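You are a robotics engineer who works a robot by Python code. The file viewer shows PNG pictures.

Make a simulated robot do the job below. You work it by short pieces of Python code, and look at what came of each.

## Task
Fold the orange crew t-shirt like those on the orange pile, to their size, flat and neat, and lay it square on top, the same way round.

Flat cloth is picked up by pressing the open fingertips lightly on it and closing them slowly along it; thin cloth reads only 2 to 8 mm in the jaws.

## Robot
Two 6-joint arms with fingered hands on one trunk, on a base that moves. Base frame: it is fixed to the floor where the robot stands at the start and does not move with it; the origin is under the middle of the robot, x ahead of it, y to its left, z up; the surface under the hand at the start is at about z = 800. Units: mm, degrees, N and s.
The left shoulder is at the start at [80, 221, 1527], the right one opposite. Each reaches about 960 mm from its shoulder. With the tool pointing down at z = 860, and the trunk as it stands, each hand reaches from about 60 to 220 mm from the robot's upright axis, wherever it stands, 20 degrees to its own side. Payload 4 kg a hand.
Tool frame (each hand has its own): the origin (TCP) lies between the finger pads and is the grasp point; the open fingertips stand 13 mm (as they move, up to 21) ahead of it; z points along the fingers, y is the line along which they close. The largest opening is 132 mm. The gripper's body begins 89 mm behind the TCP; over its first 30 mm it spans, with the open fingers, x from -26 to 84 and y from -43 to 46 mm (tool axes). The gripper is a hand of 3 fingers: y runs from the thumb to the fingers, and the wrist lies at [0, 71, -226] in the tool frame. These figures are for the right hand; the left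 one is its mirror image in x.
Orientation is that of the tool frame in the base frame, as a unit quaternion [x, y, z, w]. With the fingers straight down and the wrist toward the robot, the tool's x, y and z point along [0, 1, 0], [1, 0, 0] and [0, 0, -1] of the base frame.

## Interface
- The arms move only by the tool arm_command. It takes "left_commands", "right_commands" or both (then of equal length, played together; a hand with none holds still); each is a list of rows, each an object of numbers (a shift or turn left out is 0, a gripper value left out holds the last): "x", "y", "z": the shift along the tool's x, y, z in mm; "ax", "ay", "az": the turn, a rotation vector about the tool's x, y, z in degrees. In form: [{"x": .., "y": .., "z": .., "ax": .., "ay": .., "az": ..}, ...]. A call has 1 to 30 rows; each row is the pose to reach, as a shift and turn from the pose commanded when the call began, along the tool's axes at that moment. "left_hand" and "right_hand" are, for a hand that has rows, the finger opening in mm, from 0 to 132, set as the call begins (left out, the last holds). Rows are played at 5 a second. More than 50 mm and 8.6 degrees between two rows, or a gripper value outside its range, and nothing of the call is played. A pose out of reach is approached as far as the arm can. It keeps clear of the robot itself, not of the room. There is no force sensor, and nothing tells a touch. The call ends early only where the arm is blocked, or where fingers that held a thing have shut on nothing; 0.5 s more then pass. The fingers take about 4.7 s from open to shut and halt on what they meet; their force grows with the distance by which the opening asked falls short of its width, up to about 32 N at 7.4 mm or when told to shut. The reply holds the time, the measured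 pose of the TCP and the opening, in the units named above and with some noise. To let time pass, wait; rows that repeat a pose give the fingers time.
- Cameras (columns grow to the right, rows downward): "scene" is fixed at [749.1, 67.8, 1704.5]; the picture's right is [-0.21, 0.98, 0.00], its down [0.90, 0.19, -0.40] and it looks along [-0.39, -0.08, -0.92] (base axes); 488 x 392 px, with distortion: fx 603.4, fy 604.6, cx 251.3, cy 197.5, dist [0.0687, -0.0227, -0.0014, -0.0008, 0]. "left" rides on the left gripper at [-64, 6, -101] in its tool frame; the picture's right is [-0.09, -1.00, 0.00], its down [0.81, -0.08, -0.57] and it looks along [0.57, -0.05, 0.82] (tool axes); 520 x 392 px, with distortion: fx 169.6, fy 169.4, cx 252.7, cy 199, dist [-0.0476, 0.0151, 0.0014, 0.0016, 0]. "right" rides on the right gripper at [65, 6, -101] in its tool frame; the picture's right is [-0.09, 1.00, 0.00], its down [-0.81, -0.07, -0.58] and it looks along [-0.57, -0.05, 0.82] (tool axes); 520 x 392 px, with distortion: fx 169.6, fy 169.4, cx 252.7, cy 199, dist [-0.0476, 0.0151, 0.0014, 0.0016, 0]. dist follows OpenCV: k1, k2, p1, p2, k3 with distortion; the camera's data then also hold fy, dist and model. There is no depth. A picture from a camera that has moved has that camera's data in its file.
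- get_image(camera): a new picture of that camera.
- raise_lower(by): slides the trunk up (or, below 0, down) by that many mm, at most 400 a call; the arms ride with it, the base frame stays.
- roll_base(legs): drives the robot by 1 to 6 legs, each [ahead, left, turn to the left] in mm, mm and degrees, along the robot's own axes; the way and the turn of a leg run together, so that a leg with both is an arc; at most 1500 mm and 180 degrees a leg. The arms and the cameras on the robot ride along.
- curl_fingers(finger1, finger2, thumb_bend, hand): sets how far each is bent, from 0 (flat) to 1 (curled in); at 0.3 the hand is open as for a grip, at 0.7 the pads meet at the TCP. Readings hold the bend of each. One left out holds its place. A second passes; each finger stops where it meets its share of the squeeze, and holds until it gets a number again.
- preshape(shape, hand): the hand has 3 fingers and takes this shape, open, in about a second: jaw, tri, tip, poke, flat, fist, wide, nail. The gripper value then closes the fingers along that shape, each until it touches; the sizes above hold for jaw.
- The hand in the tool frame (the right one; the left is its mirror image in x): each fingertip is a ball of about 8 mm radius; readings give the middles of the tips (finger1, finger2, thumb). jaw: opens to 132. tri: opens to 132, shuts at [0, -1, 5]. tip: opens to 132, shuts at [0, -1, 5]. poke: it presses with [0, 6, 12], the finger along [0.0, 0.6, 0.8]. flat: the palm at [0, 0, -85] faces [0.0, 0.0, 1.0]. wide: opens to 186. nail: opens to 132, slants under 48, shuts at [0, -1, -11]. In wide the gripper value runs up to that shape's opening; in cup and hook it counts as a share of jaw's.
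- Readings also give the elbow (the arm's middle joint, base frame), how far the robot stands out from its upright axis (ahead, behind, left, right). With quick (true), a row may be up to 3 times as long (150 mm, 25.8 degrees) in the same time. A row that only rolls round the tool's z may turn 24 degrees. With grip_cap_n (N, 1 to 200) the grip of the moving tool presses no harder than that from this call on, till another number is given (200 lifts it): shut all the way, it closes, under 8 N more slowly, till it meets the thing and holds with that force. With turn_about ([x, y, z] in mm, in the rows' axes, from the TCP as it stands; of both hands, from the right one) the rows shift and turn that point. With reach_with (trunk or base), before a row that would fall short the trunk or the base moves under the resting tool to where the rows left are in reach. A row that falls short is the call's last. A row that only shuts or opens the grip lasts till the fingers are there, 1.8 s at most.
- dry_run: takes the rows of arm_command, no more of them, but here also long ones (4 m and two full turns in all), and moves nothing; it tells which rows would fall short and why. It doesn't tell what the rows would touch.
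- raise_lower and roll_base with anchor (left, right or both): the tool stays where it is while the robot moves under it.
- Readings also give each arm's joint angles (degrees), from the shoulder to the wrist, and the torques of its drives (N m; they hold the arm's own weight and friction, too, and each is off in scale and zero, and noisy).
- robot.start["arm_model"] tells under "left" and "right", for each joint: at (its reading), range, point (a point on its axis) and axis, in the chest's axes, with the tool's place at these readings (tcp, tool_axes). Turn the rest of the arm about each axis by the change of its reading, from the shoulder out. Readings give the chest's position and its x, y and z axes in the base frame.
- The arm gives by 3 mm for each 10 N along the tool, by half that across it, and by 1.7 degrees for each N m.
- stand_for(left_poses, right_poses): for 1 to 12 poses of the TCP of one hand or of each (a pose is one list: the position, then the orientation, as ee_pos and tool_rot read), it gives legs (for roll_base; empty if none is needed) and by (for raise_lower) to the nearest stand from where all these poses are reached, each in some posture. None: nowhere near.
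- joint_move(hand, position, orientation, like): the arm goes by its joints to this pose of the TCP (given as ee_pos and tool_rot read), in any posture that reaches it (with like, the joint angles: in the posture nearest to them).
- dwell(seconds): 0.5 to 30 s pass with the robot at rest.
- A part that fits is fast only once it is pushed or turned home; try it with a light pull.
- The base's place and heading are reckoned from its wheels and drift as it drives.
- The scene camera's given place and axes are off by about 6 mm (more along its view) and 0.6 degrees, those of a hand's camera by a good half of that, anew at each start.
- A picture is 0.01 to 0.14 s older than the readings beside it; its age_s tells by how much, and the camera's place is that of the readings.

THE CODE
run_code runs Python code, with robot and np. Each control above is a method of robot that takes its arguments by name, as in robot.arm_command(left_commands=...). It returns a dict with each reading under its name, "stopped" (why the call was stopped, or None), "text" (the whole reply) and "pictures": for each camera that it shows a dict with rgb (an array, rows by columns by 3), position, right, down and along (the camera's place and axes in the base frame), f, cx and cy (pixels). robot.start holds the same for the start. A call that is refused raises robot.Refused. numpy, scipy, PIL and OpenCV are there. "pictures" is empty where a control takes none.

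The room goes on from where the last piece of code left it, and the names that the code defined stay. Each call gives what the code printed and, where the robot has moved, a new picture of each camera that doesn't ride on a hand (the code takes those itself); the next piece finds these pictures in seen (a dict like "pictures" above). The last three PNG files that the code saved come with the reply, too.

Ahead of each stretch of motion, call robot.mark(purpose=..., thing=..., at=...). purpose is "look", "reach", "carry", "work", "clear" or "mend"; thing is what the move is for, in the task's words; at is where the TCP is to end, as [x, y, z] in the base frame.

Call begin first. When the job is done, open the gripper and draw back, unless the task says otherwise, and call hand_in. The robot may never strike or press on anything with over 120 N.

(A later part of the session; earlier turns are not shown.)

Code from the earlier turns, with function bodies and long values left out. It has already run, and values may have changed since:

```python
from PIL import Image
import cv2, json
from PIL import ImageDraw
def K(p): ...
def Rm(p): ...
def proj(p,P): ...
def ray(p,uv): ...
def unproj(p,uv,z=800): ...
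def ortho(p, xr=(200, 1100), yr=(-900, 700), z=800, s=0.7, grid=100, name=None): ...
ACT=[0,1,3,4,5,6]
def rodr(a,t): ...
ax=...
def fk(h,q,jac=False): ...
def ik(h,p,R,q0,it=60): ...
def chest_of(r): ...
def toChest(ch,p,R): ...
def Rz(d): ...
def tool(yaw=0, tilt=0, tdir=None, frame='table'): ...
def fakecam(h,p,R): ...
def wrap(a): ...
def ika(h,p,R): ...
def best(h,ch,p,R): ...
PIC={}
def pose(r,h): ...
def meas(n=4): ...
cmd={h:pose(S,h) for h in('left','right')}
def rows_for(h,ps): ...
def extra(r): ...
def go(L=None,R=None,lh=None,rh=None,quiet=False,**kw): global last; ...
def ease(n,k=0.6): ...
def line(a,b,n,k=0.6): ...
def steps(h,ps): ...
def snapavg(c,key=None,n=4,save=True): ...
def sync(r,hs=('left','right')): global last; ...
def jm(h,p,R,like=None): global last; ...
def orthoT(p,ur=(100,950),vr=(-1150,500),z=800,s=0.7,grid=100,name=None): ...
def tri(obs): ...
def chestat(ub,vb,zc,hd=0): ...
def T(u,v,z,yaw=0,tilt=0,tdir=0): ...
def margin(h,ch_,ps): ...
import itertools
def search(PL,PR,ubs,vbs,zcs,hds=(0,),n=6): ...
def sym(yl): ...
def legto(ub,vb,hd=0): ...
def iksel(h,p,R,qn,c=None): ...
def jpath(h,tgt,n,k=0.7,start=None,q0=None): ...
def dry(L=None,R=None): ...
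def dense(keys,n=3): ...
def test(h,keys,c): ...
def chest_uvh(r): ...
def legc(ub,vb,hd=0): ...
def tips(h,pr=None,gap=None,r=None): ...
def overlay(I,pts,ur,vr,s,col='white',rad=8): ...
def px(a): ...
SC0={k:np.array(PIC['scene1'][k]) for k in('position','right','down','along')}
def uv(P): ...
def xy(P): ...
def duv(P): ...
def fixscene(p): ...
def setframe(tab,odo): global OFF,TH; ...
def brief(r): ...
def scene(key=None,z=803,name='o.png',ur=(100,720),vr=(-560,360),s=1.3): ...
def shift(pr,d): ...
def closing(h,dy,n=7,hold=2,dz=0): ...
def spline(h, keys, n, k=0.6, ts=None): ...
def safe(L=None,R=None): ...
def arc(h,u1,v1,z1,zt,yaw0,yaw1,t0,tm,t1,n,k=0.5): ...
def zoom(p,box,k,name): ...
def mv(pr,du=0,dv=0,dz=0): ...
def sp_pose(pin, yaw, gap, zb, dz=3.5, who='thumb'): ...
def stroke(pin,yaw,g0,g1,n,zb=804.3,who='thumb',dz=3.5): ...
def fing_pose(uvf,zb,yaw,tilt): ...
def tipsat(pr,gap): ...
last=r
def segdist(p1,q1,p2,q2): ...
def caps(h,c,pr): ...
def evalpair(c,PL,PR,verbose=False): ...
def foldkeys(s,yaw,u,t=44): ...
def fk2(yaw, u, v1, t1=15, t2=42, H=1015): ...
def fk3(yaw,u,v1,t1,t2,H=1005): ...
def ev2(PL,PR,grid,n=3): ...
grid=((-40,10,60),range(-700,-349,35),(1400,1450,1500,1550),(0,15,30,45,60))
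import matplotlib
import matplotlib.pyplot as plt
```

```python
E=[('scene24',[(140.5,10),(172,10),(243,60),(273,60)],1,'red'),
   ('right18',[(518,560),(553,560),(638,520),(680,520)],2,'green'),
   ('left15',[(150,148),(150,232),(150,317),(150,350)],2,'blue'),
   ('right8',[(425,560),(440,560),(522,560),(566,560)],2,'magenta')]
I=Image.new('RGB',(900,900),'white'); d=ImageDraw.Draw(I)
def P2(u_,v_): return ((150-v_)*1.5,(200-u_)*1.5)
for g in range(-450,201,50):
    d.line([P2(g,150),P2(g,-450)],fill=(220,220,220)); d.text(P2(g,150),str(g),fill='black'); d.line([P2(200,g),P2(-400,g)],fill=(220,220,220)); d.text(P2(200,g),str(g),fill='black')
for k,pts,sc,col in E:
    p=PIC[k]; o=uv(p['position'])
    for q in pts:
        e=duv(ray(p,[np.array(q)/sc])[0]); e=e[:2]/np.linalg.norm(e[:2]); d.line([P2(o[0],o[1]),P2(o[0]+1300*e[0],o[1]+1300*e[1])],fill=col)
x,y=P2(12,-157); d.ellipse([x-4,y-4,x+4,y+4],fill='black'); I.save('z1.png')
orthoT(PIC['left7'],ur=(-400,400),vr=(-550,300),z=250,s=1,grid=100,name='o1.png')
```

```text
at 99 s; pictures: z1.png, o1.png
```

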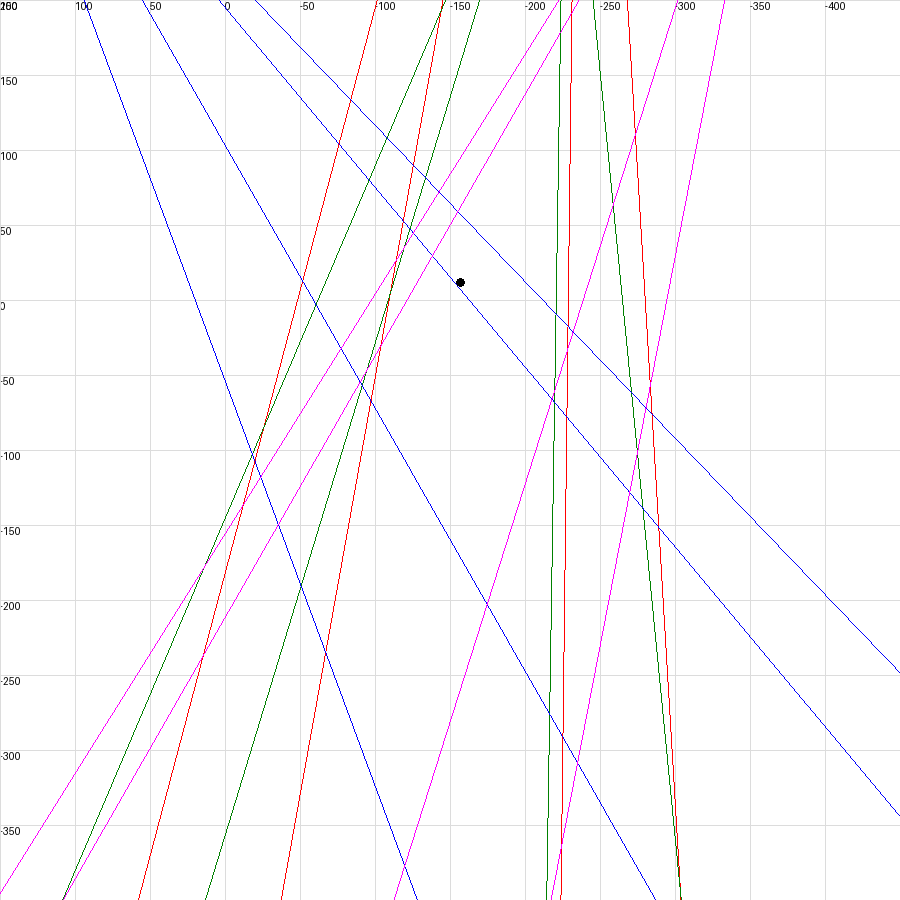

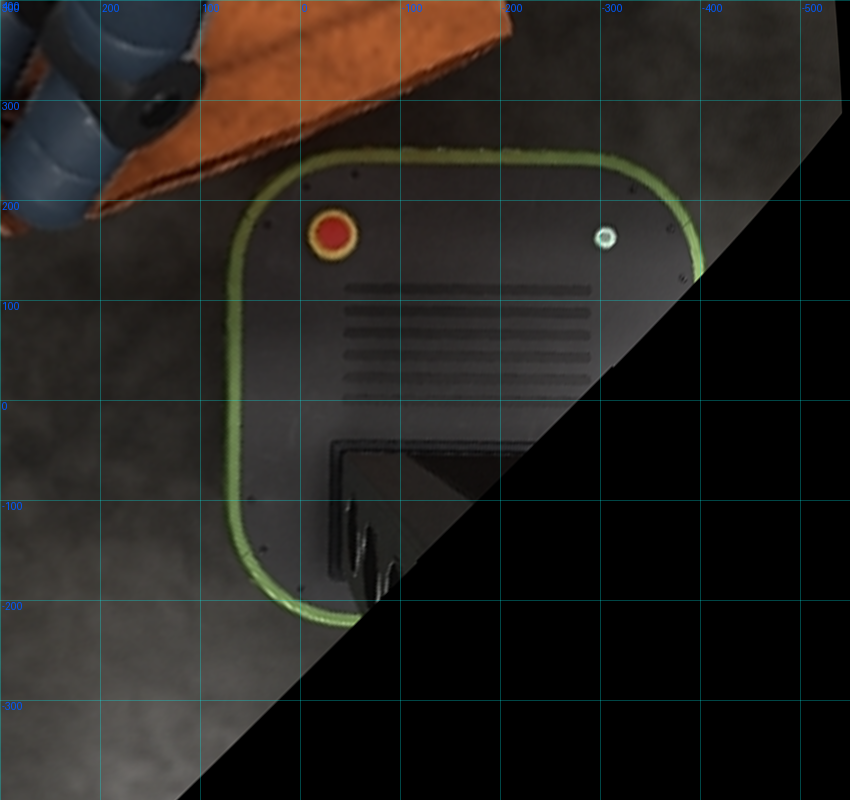

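```python
def colclear(ub,hd): return 150-(ub-68*np.cos(np.radians(hd))+122*abs(np.sin(np.radians(hd))))
def evalpair(c,PL,PR,verbose=False):
    m=1e9; cl=1e9; body=1e9; wall=1e9; tabl=1e9
    for a,b in zip(PL,PR):
        A,ma,qa=caps('left',c,a); B,mb,qb=caps('right',c,b); m=min(m,ma,mb)
        if A is None or B is None: return m,-99,-99,-99,-99
        d=min(segdist(x[0],x[1],y[0],y[1])-x[2]-y[2] for x in A for y in B); cl=min(cl,d)
        for C in(A,B):
            for f in (0,0.5):
                e=c[1].T@(C[1][0]*(1-f)+C[1][1]*f-c[0]); body=min(body,np.hypot(max(0,e[0]+68),max(0,abs(e[1])-122))-58)
            wall=min(wall,min(903-uv(x[k])[0]-x[2] for x in C for k in(0,1)))
            tabl=min(tabl,min(x[k][2]-x[2]-803 for x in C[:4] for k in(0,1)))
        if verbose: print(np.round(qa[ACT]),np.round(qb[ACT]),round(d))
    return round(float(m),1),round(float(cl)),round(float(body)),round(float(wall)),round(float(tabl))
def ev2(PL,PR,grid,n=3):
    rs=[]
    for ub,vb,zc,hd in itertools.product(*grid):
        if colclear(ub,hd)<45: continue
        c=chestat(ub,vb,zc,hd)
        if margin('left',c,PL)<0 or margin('right',c,PR)<0: continue
        e=evalpair(c,PL,PR); rs.append((round(min(e[0],e[1]/3,e[2]/2,e[3]/2),1),e,ub,vb,zc,hd))
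    rs.sort(reverse=True); return rs[:n]
grid=((-20,5,30,55),range(-660,-449,30),(1380,1420,1460,1500,1540),(45,52,60,70))
for yl,yr in ((-110,-90),(-118,-90),(-115,-80)):
  for v1,t1 in ((-345,0),):
    print(yl,yr,v1,t1); [print('  ',x) for x in ev2(fk3(yl,300,v1,t1,38),fk3(yr,521,v1,t1,38),grid,4)]
```

```text
-110 -90 -345 0
   (12.0, (12.0, 43, 134, 292, 66), 5, -660, 1380, 70)
   (11.9, (11.9, 36, 153, 292, 66), -20, -660, 1380, 70)
   (10.9, (10.9, 33, 124, 292, 66), 5, -600, 1420, 60)
   (10.0, (10.0, 41, 104, 292, 66), 30, -600, 1420, 60)
-118 -90 -345 0
   (13.8, (13.8, 50, 104, 292, 66), 30, -600, 1420, 60)
   (13.7, (14.7, 41, 123, 292, 66), 5, -600, 1420, 60)
   (12.3, (15.9, 37, 114, 292, 66), 5, -630, 1420, 70)
   (12.0, (12.0, 52, 134, 292, 66), 5, -660, 1380, 70)
-115 -80 -345 0
   (12.4, (12.4, 49, 114, 292, 66), 30, -600, 1420, 60)
   (11.7, (11.7, 41, 124, 292, 66), 5, -600, 1420, 60)
   (11.4, (11.4, 37, 125, 292, 66), 5, -630, 1420, 70)
   (11.3, (15.6, 34, 97, 292, 66), 30, -570, 1460, 60)
at 99 s; pictures: none, as the robot has not moved
```

```python
def laykeys(v,yaw,te):
    return [T(385,v,1135,yaw,0),T(480,v,1128,yaw,0),T(620,v,1025,yaw,-te*0.3),T(715,v,925,yaw,-te*0.7),T(764,v,868,yaw,-te)]
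for yl,yr,te in ((-160,-160,28),(-170,-155,28),(-190,-160,28),(-165,-150,35)):
    PL=laykeys(-812,yl,te); PR=laykeys(-1030,yr,te); rs=[]
    for ub,vb,hd in itertools.product((40,70,100,125),range(-900,-649,50),(-30,-15,0)):
        if colclear(ub,hd)<45: continue
        a=ev2(PL[:3],PR[:3],((ub,),(vb,),(1585,),(hd,)),1)
        if not a: continue
        b=ev2(PL[2:],PR[2:],((ub,),(vb,),(1250,1300,1350,1400),(hd,)),1)
        if b: rs.append((min(a[0][0],b[0][0]),a[0][1],b[0][1:]))
    rs.sort(reverse=True); print(yl,yr,te); [print('  ',x) for x in rs[:4]]
```

```text
-160 -160 28
-170 -155 28
-190 -160 28
-165 -150 35
at 99 s; pictures: none, as the robot has not moved
```

```python
PL=laykeys(-812,-160,28); PR=laykeys(-1030,-160,28)
for ub,vb,zc,hd in ((70,-800,1585,0),(100,-800,1300,0),(100,-800,1300,-15)):
    c=chestat(ub,vb,zc,hd); print(ub,vb,zc,hd)
    for a,b in zip(PL,PR): print(best('left',c,*a),best('right',c,*b),evalpair(c,[a],[b]))
```

```text
70 -800 1585 0
(382, 9, [-56, -6, 0, 128, -41, -106, -121]) (285, 1, [11, -29, 0, 146, 20, -82, 153]) (1.2, 89, 14, 470, 348)
(437, 17, [-44, 3, 0, 118, -36, -98, -129]) (356, 14, [7, -13, 0, 133, 17, -84, 157]) (13.8, 89, 78, 375, 350)
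(606, 36, [-30, 20, 0, 78, -26, -79, -130]) (551, 16, [4, 9, 0, 93, 16, -74, 156]) (15.9, 89, 206, 220, 273)
(765, None) (722, None) (np.float64(-149.35015348355535), -99, -99, -99, -99)
(863, None) (825, None) (np.float64(-247.46677635075525), -99, -99, -99, -99)
100 -800 1300 0
(299, -25, [-61, 36, 0, 143, -80, -140, -179]) (158, -43, [13, 40, 0, 167, 70, -158, -137]) (-43.1, 88, 206, 403, 158)
(354, -20, [-47, 37, 0, 134, -58, -135, -167]) (246, -30, [8, 33, 0, 153, 32, -145, -175]) (-30.0, 88, 257, 375, 148)
(486, -3, [-32, 34, 0, 107, -30, -118, -149]) (415, -4, [5, 27, 0, 122, 17, -119, 169]) (-3.7, 88, 291, 220, 123)
(625, 13, [-25, 43, 0, 72, -20, -102, -144]) (571, 8, [3, 34, 0, 88, 14, -103, 164]) (7.6, 88, 340, 106, 151)
(714, 26, [-22, 60, 0, 28, -16, -83, -140]) (667, 10, [3, 45, 0, 57, 13, -92, 162]) (1.2, 88, 392, 27, 105)
100 -800 1300 -15
(253, -24, [-54, 35, 0, 151, -97, -139, 170]) (212, -37, [-9, 36, 0, 158, 37, -152, -167]) (-36.9, 88, 229, 470, 155)
(298, -24, [-36, 34, 0, 144, -69, -139, -177]) (303, -22, [-11, 34, 0, 143, 23, -137, 178]) (-24.0, 88, 280, 375, 152)
(426, -9, [-18, 28, 0, 120, -33, -124, -153]) (474, 2, [-12, 33, 0, 110, 15, -113, 168]) (-8.9, 88, 286, 220, 127)
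(566, 6, [-10, 33, 0, 89, -21, -109, -147]) (628, 8, [-13, 43, 0, 71, 13, -95, 164]) (5.9, 88, 324, 106, 148)
(656, 16, [-7, 43, 0, 61, -16, -99, -145]) (724, None) (np.float64(-108.27807843306834), -99, -99, -99, -99)
at 99 s; pictures: none, as the robot has not moved
```

```python
ims=[]
for k in ('left7','left5'):
    p=PIC[k]; print(uv(p['position'])); K_=5; box=(250,120,480,320)
    I=Image.fromarray(p['rgb'][box[1]:box[3],box[0]:box[2]]).resize(((box[2]-box[0])*K_,(box[3]-box[1])*K_),Image.BICUBIC); d=ImageDraw.Draw(I)
    for (u_,v_),col in (((170,465),'red'),((210,425),'lime'),((250,385),'cyan')):
        q=(proj(p,xy(np.array([[u_,v_,z] for z in np.linspace(0,780,12)])))-box[:2]+0.5)*K_
        for x,y in q: d.ellipse([x-2,y-2,x+2,y+2],fill=col)
    I.save('z_'+k+'.png')
```

```text
[ 54.   50.1 946. ]
[131.8  64.3 916.1]
at 99 s; pictures: z_left7.png, z_left5.png
```

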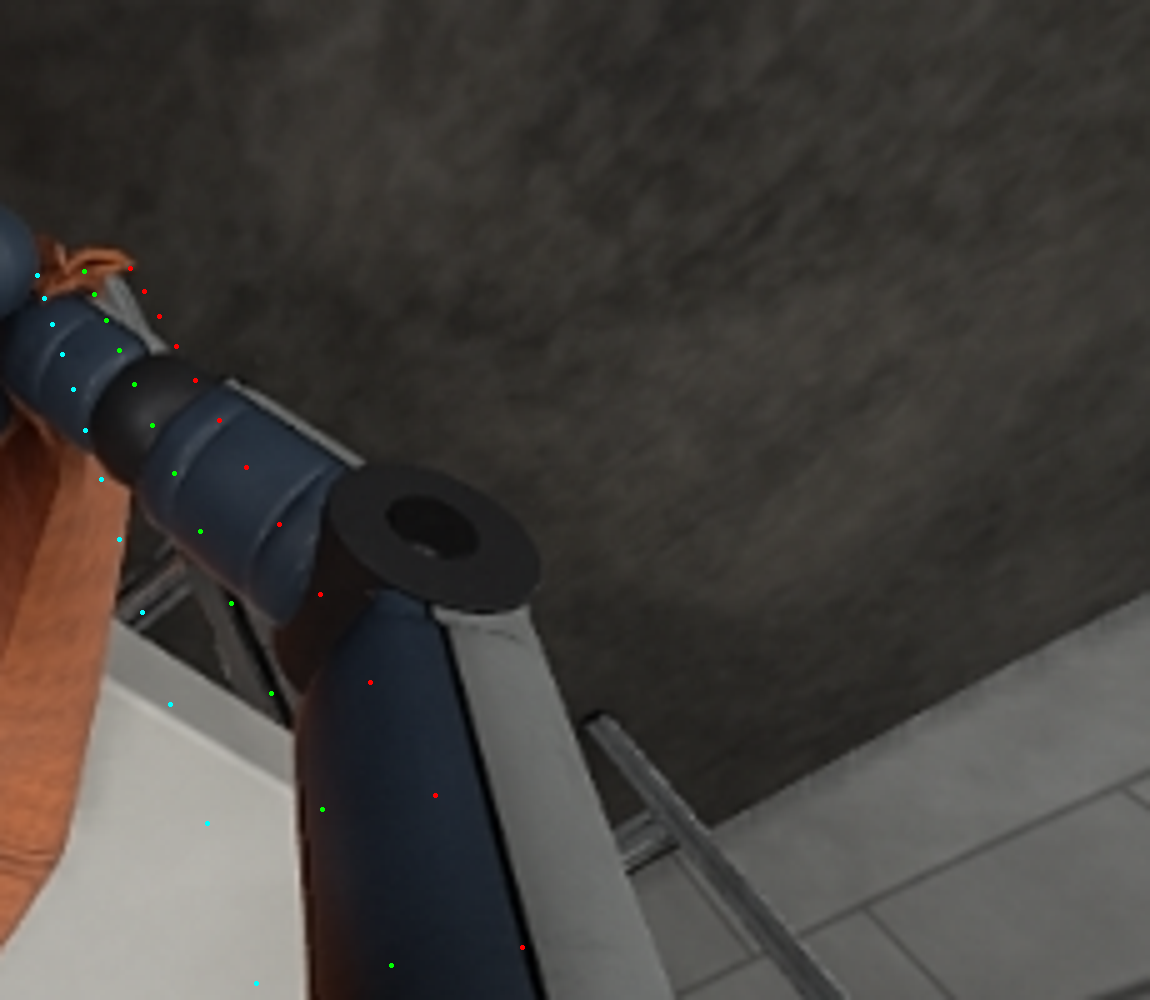

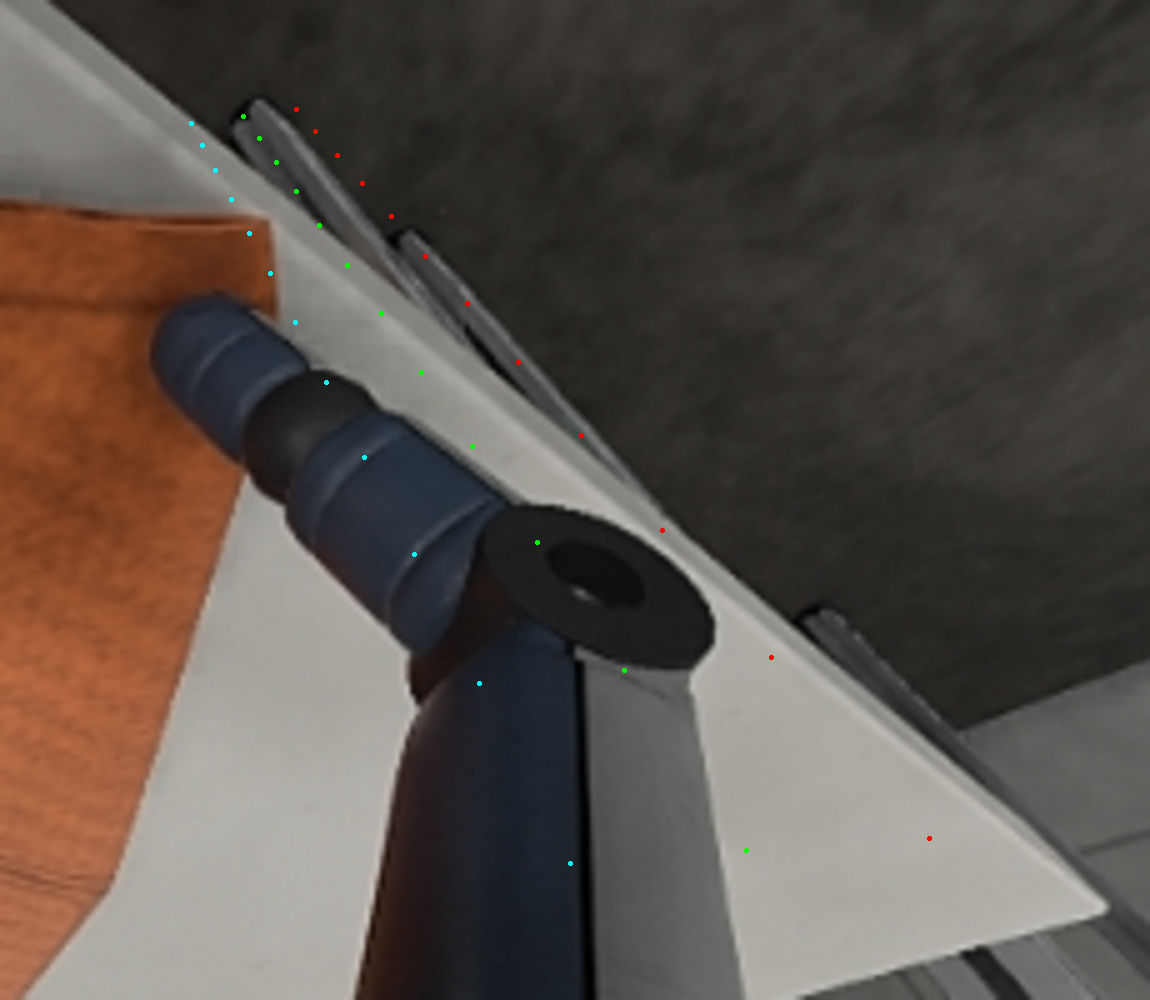

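```python
PL=fk3(-116,300,-345,0,38); PR=fk3(-88,521,-345,0,38)
for x in ev2(PL,PR,((5,15,25),range(-650,-569,20),(1375,1420),(55,60,65,70)),10): print(x)
for x in ev2(PL,PR,((5,15,25),range(-650,-569,20),(1375,),(55,60,65,70)),3): print(x)
```

```text
(13.7, (13.7, 51, 116, 292, 66), 25, -610, 1420, 60)
(13.7, (13.7, 48, 121, 292, 66), 15, -630, 1420, 65)
(13.0, (15.3, 39, 109, 292, 66), 15, -610, 1420, 65)
(12.8, (12.8, 48, 122, 292, 66), 15, -610, 1420, 60)
(12.7, (12.7, 38, 112, 292, 66), 15, -590, 1420, 60)
(12.3, (12.3, 42, 104, 292, 66), 25, -590, 1420, 60)
(12.0, (15.1, 36, 117, 292, 66), 5, -610, 1420, 65)
(12.0, (15.1, 36, 116, 292, 66), 5, -630, 1420, 70)
(11.7, (13.1, 35, 120, 292, 66), 5, -590, 1420, 60)
(11.5, (11.5, 45, 128, 292, 66), 5, -650, 1420, 70)
(11.3, (11.3, 58, 132, 292, 66), 15, -650, 1375, 65)
(11.2, (11.2, 55, 135, 292, 66), 5, -650, 1375, 65)
(9.8, (9.8, 54, 129, 292, 66), 5, -630, 1375, 60)
at 99 s; pictures: none, as the robot has not moved
```

```python
leg=legc(10,-640,64); print(leg)
robot.mark(purpose='reach',thing='orange crew t-shirt, hem corners',at=xy([521,-368,860]).tolist())
r=robot.roll_base(legs=[leg]); sync(r); brief(r); extra(r); ch=chest_of(r)
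snapavg('left','left25'); snapavg('right','right25')
orthoT(PIC['right25'],ur=(100,700),vr=(-550,200),z=805,s=1.4,grid=50,name='o.png')
```

```text
[-268.9, -432.2, 64.82]
t 102.5 stopped None chest [  14.1 -636.5 1374.7] 67.22048224752552
  left uvz [-122.  -190.3  918.3] err [0. 0. 0.] 0.0deg gap 22.4 tips [[-12.4, -10.3, -0.3], [11.8, -8.8, 0.1], [0.3, -45.1, 3.9]] q [11.0, -24.4, 0.0, 141.2, -12.9, -73.7, -160.9] tq [-0.32, 1.91, 0.11, 7.44, -0.06, 0.55, 0.08]
  right uvz [ 400.5 -327.3  924.9] err [0. 0. 0.] 0.0deg gap 27.7 tips [[12.7, -4.9, 1.0], [-12.2, -6.6, 0.0], [0.6, -45.1, 3.6]] q [9.2, -15.2, 0.0, 134.4, 20.9, -74.2, 151.3] tq [0.04, 4.34, -1.77, 7.87, -0.3, 0.08, 0.08]
['cut short: leg 1']
at 102 s; pictures: scene, left.png, right.png, o.png
```

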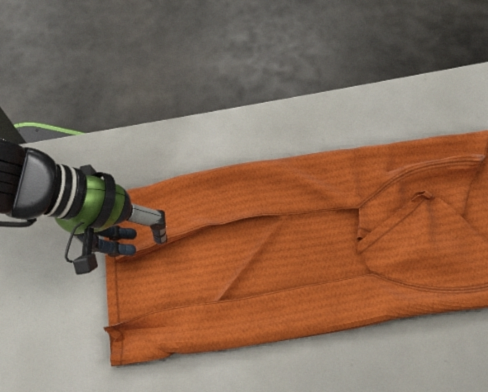

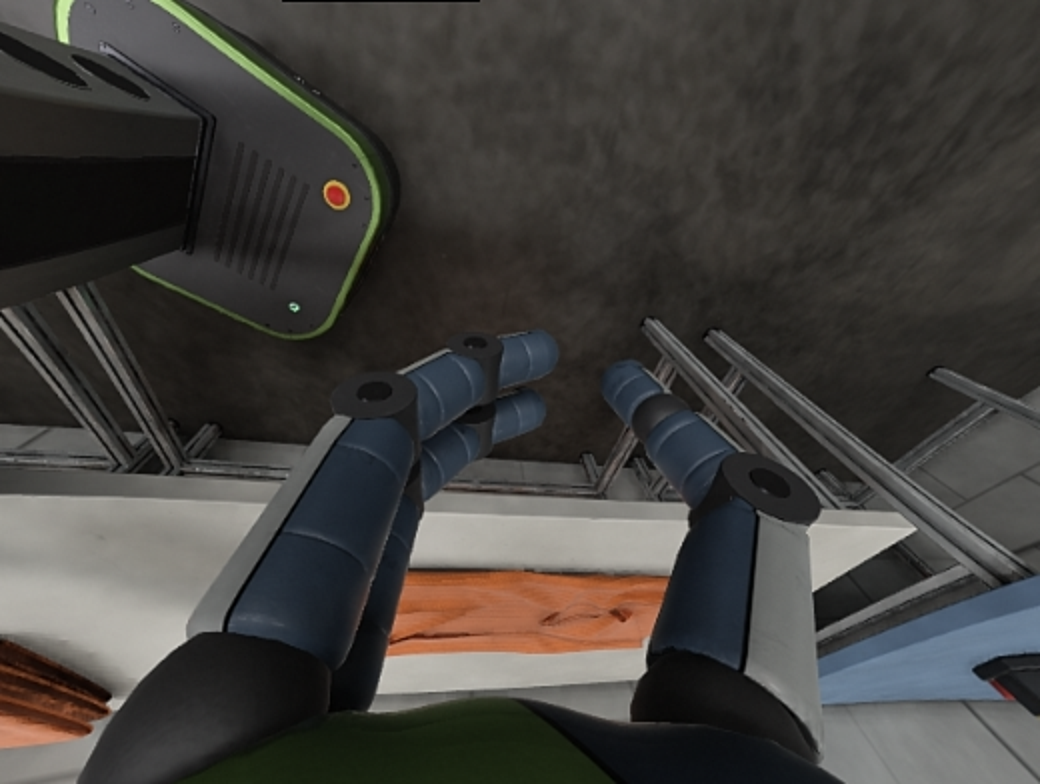

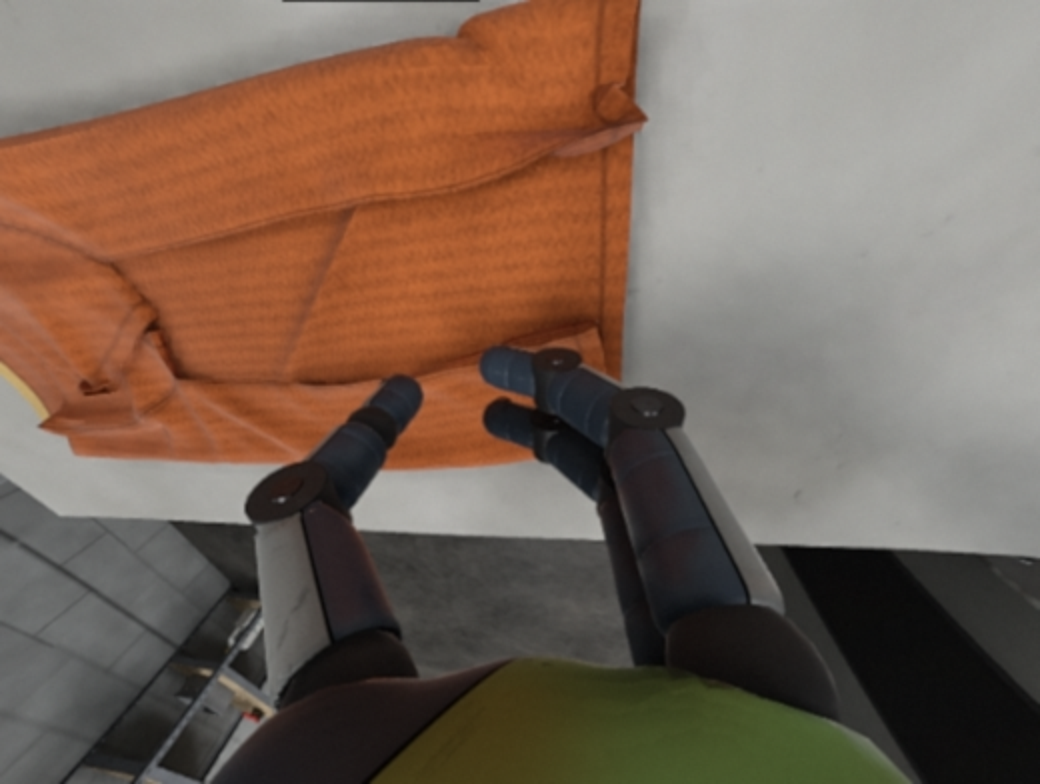

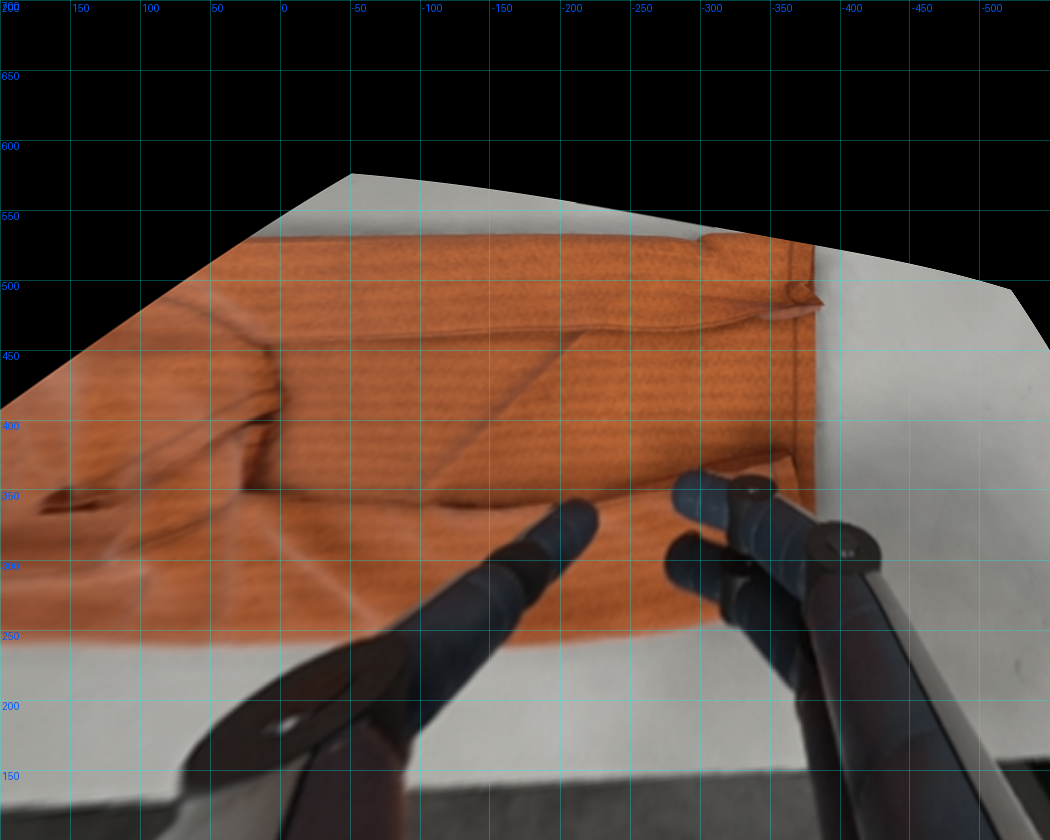

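```python
print(r['text'][-400:])
def edgepts(p,pts,axis,z,w=8):
    # refine rough 2x pixel points to the strongest step along rows (axis 0) or columns (axis 1)
    g=p['rgb'].astype(float); out=[]
    for x,y in px(pts):
        t=np.arange(-w,w+.01,0.25); X=(x+t*(axis==1)).astype(np.float32); Y=(y+t*(axis==0)).astype(np.float32)
        a=cv2.remap(g.astype(np.float32),X[None],Y[None],cv2.INTER_LINEAR)[0]
        d=np.linalg.norm(a[6:]-a[:-6],axis=1); i=d.argmax(); k=d>0.7*d[i]; tt=(t[3:-3][k]*d[k]).sum()/d[k].sum()
        out.append([x+tt*(axis==1),y+tt*(axis==0)])
    return unproj(p,out,z)
e=edgepts(PIC['right25'],[(100,518),(200,522),(430,532),(500,535),(570,538),(820,547),(900,550),(1000,555)],0,800,5); print(uv(e))
hem=edgepts(PIC['right25'],[(632,180),(628,250),(625,300)],1,803); print(uv(hem))
hem0=edgepts(PIC['right24'],[(500,291),(560,312),(620,334)],0,803); print(uv(hem0))
e0=edgepts(PIC['right18'],[(430,548),(560,512),(620,493),(880,412),(1000,381)],0,800,5); print(uv(e0))
```

```text
20.9, -74.2, 151.3]
right_joint torques: [0.04, 4.34, -1.77, 7.87, -0.3, 0.08, 0.08]
right_elbow: [478.0, -568.0, 1003.0]
trunk travel left (down, up): [-627.0, 213.0]
robot x, y, heading: [270.7, -593.5, 92.1]
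stands out: [500.0, 290.0, 380.0, 320.0]
chest position: [266.6, -591.0, 1374.7]
chest axes: [[-0.029, 0.9996, -0.0015], [-0.9996, -0.029, -0.0009], [-0.0009, 0.0015, 1.0]]
cut short: leg 1
[[ 106.9  394.2  800. ]
 [ 116.5  180.3  800. ]
 [ 134.  -183.1  800. ]
 [ 138.4 -266.8  800. ]
 [ 143.  -342.5  800. ]
 [ 152.  -569.1  800. ]
 [ 155.5 -628.2  800. ]
 [ 158.9 -690.9  800. ]]
[[ 457.  -382.3  803. ]
 [ 421.  -382.4  803. ]
 [ 390.9 -382.1  803. ]]
[[ 467.2 -394.5  803. ]
 [ 424.9 -392.9  803. ]
 [ 382.  -391.1  803. ]]
[[ 148.1  -33.6  800. ]
 [ 148.9 -164.9  800. ]
 [ 150.  -217.   800. ]
 [ 153.1 -401.5  800. ]
 [ 154.  -464.5  800. ]]
at 102 s; pictures: none, as the robot has not moved
```

```python
SCM=[np.eye(3),np.zeros(3)]
def rawscene(p):
    p=dict(p); p.update({k:SC0[k].copy() for k in SC0}); return p
def fixscene(p):
    p=dict(p); p['position']=SCM[0]@SC0['position']+SCM[1]
    for k in('right','down','along'): p[k]=SCM[0]@SC0[k]
    return p
def fitscene(A,B):
    A=np.array(A)[:,:2]; B=np.array(B)[:,:2]; a=A-A.mean(0); b=B-B.mean(0)
    th=np.degrees(np.arctan2((a[:,0]*b[:,1]-a[:,1]*b[:,0]).sum(),(a*b).sum())); M=Rz(th)
    SCM[0]=M; SCM[1]=np.r_[B.mean(0)-M[:2,:2]@A.mean(0),0]; print('scene fit',th,SCM[1],duv(np.c_[A@M[:2,:2].T+SCM[1][:2]-B,np.zeros(len(A))])[:,:2].round(1).tolist())
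sp=rawscene(snapavg('scene',save=False))
zs=[812,806,806,812,810]
A=[unproj(sp,[q],z)[0] for q,z in zip([(104,329),(218,299),(283,216),(122,258),(170,354)],zs)]
B=[unproj(PIC['right25'],px([q]),z)[0] for q,z in zip([(647,121),(353,208),(285,378),(597,327),(460,36)],zs)]
fitscene(A,B); scene('scene25',z=806)
ch=chest_of(last)
PL=fk3(-116,288,-335,0,38); PR=fk3(-88,508,-335,0,38); print(evalpair(ch,PL,PR,True))
tl=T(288,-362,858,-116); tr=T(508,-362,858,-88)
L=spline('left',[T(60,-270,925,-105,3),tl],18,ts=np.array([0,0.45,1])); R_=line(cmd['right'],tr,18)
print(evalpair(ch,L,R_)); safe(L,R_)
```

```text
scene fit 3.7677977746656857 [-37.4 -33.9   0. ] [[0.2, -3.9], [-2.1, -4.4], [-2.6, 1.1], [-0.5, 6.2], [5.0, 1.0]]
[ -60.    7.  102.  -33.  -85. -127.] [ 28.  -5. 116.  31. -85. 132.] 58
[ -60.    6.   96.  -33.  -79. -124.] [ 28.  -6. 110.  32. -78. 128.] 54
[ -56.   17.  115.  -32. -103. -143.] [  24.    9.  127.   30. -104.  147.] 98
[ -37.   19.   96.   -7.  -92. -145.] [ 10.  20.  96.  13. -98. 149.] 106
[ -25.   29.   66.   11.  -83. -152.] [  3.  37.  53.   2. -88. 152.] 116
(10.6, 54, 114, 305, 66)
(5.1, 60, 28, 305, 107)
dry True [(32.2, 3.7), (9.5, 0.8)]
at 102 s; pictures: scene, o.png
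```

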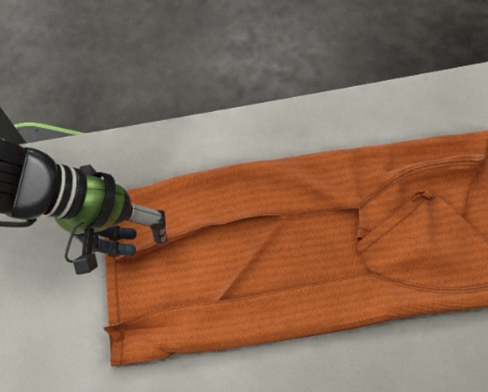

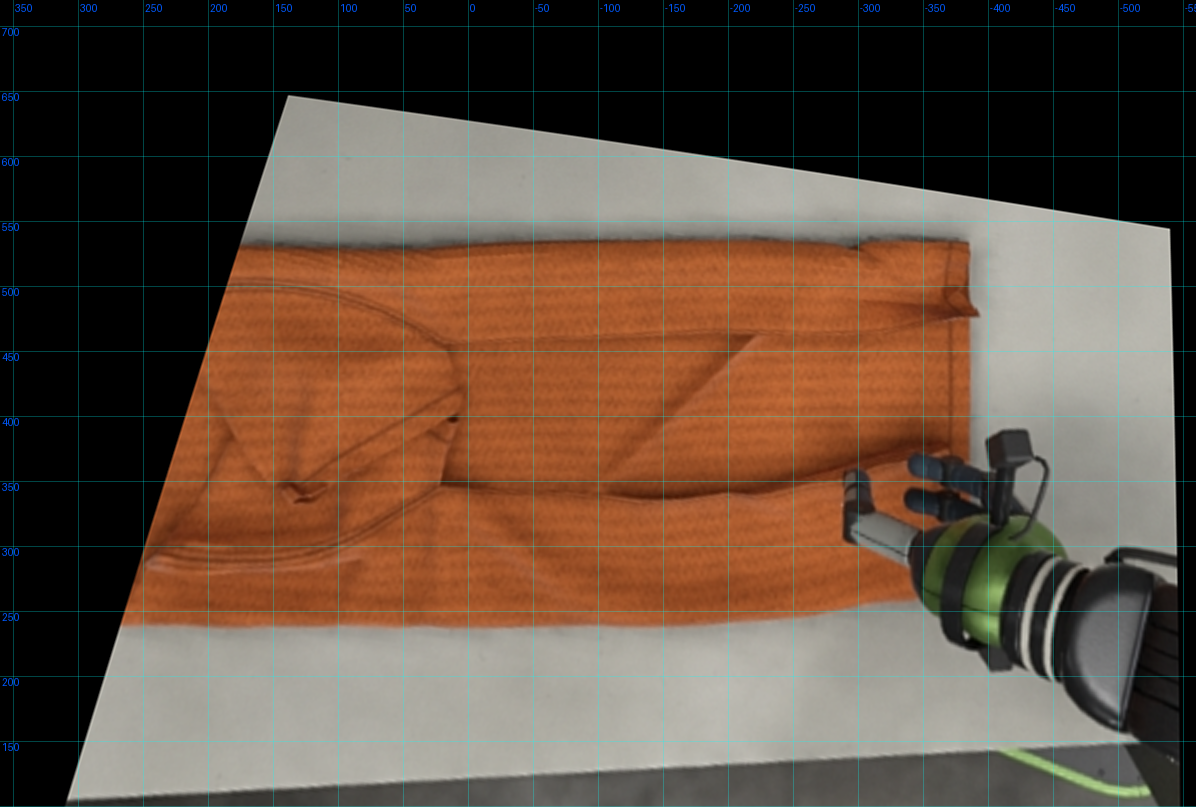

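```python
print(evalpair(ch,fk3(-108,288,-335,0,38),fk3(-88,510,-335,0,38)))
tl=T(290,-358,858,-108); tr=T(510,-358,858,-88)
L=spline('left',[T(70,-265,922,-100,3),tl],18,ts=np.array([0,0.45,1])); R_=line(cmd['right'],tr,18)
print(evalpair(ch,L,R_))
if safe(L,R_):
    r=go(L,R_,lh=28,rh=28)
    snapavg('left','left26'); snapavg('right','right26')
    a=overlay(orthoT(PIC['left26'],ur=(220,420),vr=(-440,-240),z=808,s=3,grid=50),tipsat(tl,28),(220,420),(-440,-240),3)
    b=overlay(orthoT(PIC['right26'],ur=(400,600),vr=(-440,-240),z=808,s=3,grid=50),tipsat(tr,28),(400,600),(-440,-240),3)
    Image.fromarray(np.hstack([np.array(a),np.array(b)])).save('o.png')
```

```text
(9.1, 45, 116, 303, 66)
(6.0, 53, 29, 303, 107)
dry True [(32.1, 2.9), (9.5, 0.8)] 
t 107.3 stopped None chest [  16.3 -637.7 1374.7] 67.20330094738516
  left uvz [ 290.  -359.7  858.7] err [-0.  -1.7  0.7] 0.2deg gap 27.7 tips [[-12.6, 21.8, 5.2], [12.7, 22.2, 5.3], [0.7, -23.2, 3.8]] q [-60.4, 8.4, 0.0, 100.6, -35.9, -89.6, -120.9] tq [-0.55, 10.98, 0.49, 7.94, -0.42, 0.25, 0.07]
  right uvz [ 510.1 -358.8  858.7] err [ 0.1 -0.8  0.7] 0.2deg gap 27.7 tips [[12.2, 22.0, 4.7], [-11.6, 22.1, 5.1], [-0.1, -22.9, 4.2]] q [27.2, -4.3, 0.0, 115.4, 30.6, -84.5, 132.2] tq [-0.22, 8.26, -1.76, 7.95, -0.17, -0.16, 0.11]
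["left joints allow a turn about the tool's z of: [50.0, -40.0]", "right joints allow a turn about the tool's z of: [30.0, -50.0]"]
at 107 s; pictures: scene, left.png, right.png, o.png
```

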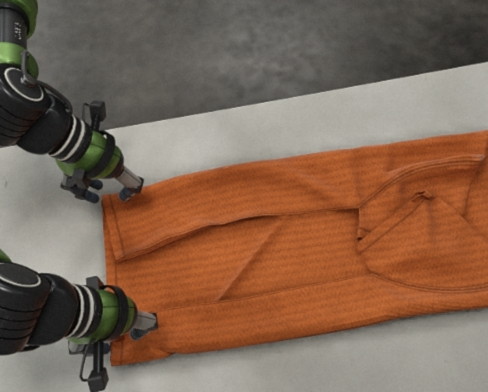

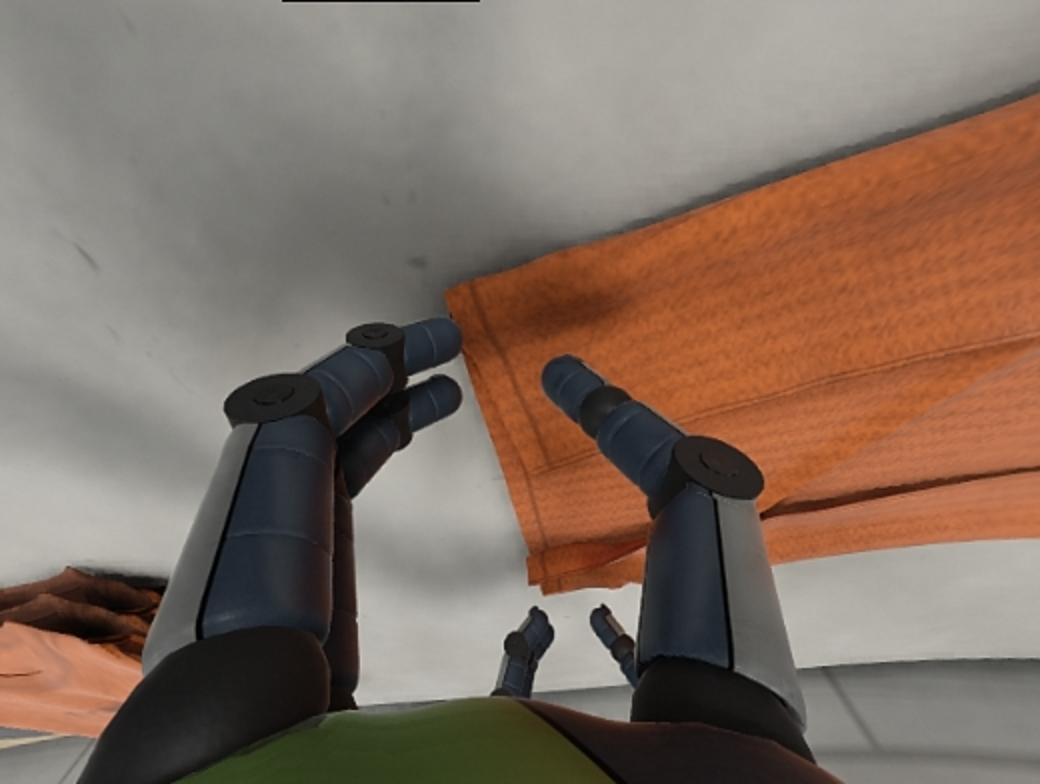

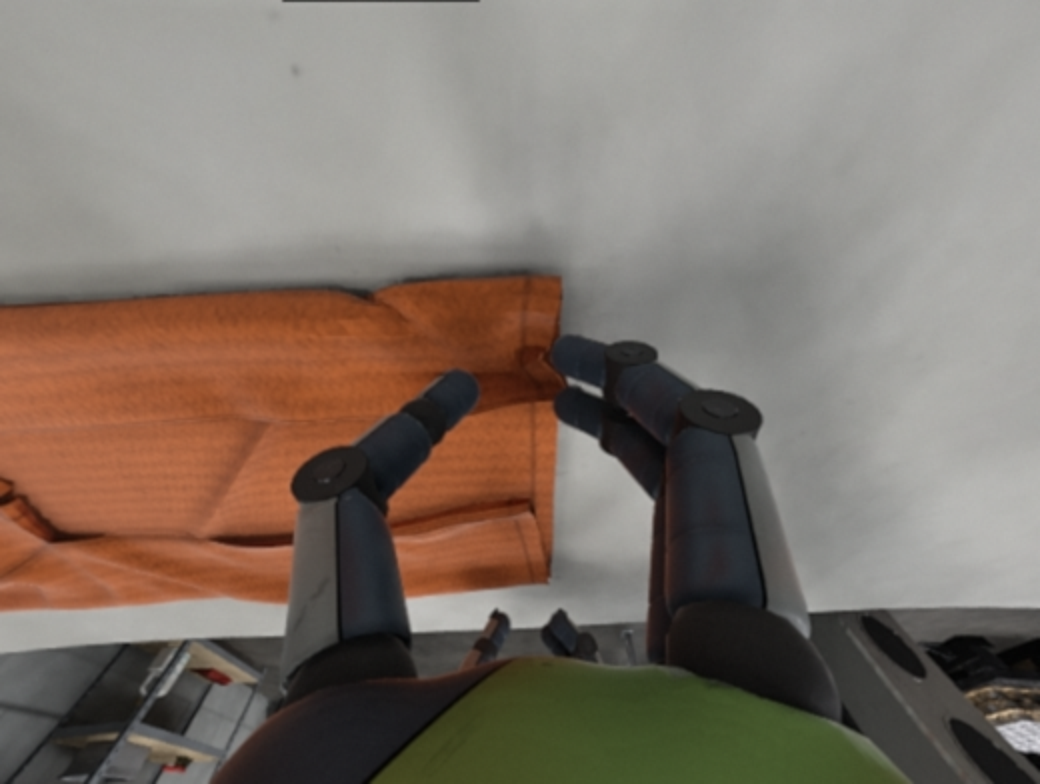

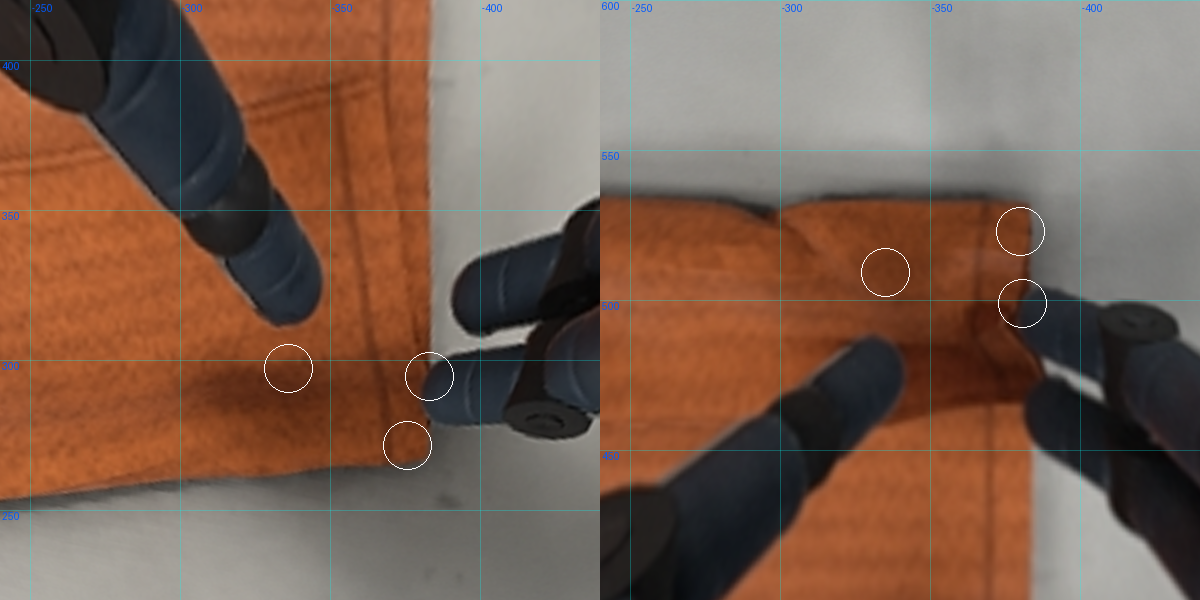

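```python
gl=T(293,-356,816.5,-106); gr=T(507,-356.5,816.5,-88)
r=go(line(cmd['left'],gl,7,0.9),line(cmd['right'],gr,7,0.9))
snapavg('left','left27',save=False); snapavg('right','right27',save=False)
ez=[r[h+'_ee_pos'][2]-816.5 for h in('left','right')]; print(ez)
if all(0.8<e<4.5 for e in ez):
    robot.mark(purpose='work',thing='orange crew t-shirt, fold the hem half up',at=xy([293,-340,1005]).tolist())
    r=go(closing('left',-12,5,2),closing('right',-12,5,2),lh=0,rh=0,grip_cap_n=15)
    a=uv(cmd['left'][0]); b=uv(cmd['right'][0])
    r=go(line(cmd['left'],T(a[0]-1,a[1]+3,865,-107),6),line(cmd['right'],T(b[0]+1,b[1]+3,865,-88),6))
snapavg('left','left28'); snapavg('right','right28')
```

```text
t 109.3 stopped None chest [  15.8 -638.2 1374.8] 67.20330094738516
  left uvz [ 292.4 -358.4  818.4] err [-0.6 -2.4  1.9] 0.2deg gap 27.7 tips [[-12.6, 21.8, 5.2], [12.7, 22.2, 5.3], [0.7, -23.2, 3.8]] q [-60.2, 8.2, 0.0, 94.1, -36.3, -85.1, -115.7] tq [-0.05, 10.86, 0.46, 6.89, -0.33, 0.29, 0.11]
  right uvz [ 507.6 -357.3  818.8] err [ 0.6 -0.8  2.3] 0.2deg gap 27.7 tips [[11.9, 21.0, 4.8], [-11.6, 22.1, 5.1], [-0.1, -22.9, 4.2]] q [26.7, -5.6, 0.0, 109.8, 30.9, -78.4, 129.0] tq [-0.2, 6.18, -1.96, 6.27, -0.38, -0.35, 0.13]
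["left joints allow a turn about the tool's z of: [50.0, -50.0]", "right joints allow a turn about the tool's z of: [30.0, -60.0]"]
[1.8999999999999773, 2.2999999999999545]
t 111.3 stopped None chest [  15.6 -638.2 1374.7] 67.20902808045722
  left uvz [ 296.7 -345.5  819.1] err [ 0.4 -1.1  2.6] 0.2deg gap 0.0 tips [[-11.5, 7.2, 6.5], [11.9, 7.4, 6.4], [0.5, -8.0, 3.2]] q [-58.6, 9.1, 0.0, 93.1, -35.9, -84.0, -116.8] tq [-0.66, 10.08, 0.21, 6.17, -0.17, 0.2, 0.08]
  right uvz [ 506.3 -345.2  818.9] err [-0.3 -0.7  2.4] 0.2deg gap 0.0 tips [[11.8, 7.1, 5.7], [-11.9, 7.0, 5.7], [0.2, -5.0, 4.6]] q [25.1, -4.5, 0.0, 108.7, 30.2, -77.7, 130.5] tq [-0.15, 6.11, -1.91, 5.52, -0.14, -0.16, 0.05]
["left joints allow a turn about the tool's z of: [50.0, -50.0]", "right joints allow a turn about the tool's z of: [30.0, -60.0]"]
t 113.3 stopped None chest [  16.5 -637.6 1374.7] 67.20330094738516
  left uvz [ 295.4 -344.   865.8] err [ 0.1 -2.5  0.8] 0.3deg gap 0.0 tips [[-11.6, 5.9, 6.2], [12.6, 6.9, 5.2], [0.4, -7.0, 3.7]] q [-58.4, 10.0, 0.0, 99.8, -35.4, -89.9, -121.9] tq [-0.58, 12.4, 0.12, 7.47, -0.46, 0.28, 0.08]
  right uvz [ 507.7 -341.9  865.7] err [ 0.1 -0.4  0.7] 0.2deg gap 0.0 tips [[11.8, 7.1, 5.7], [-11.9, 7.0, 5.7], [0.2, -5.0, 4.6]] q [24.8, -2.7, 0.0, 114.8, 29.5, -84.4, 134.7] tq [0.08, 8.78, -1.66, 7.84, -0.15, -0.17, 0.11]
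["left joints allow a turn about the tool's z of: [50.0, -40.0]", "right joints allow a turn about the tool's z of: [30.0, -50.0]"]
at 116 s; pictures: scene, left.png, right.png
```

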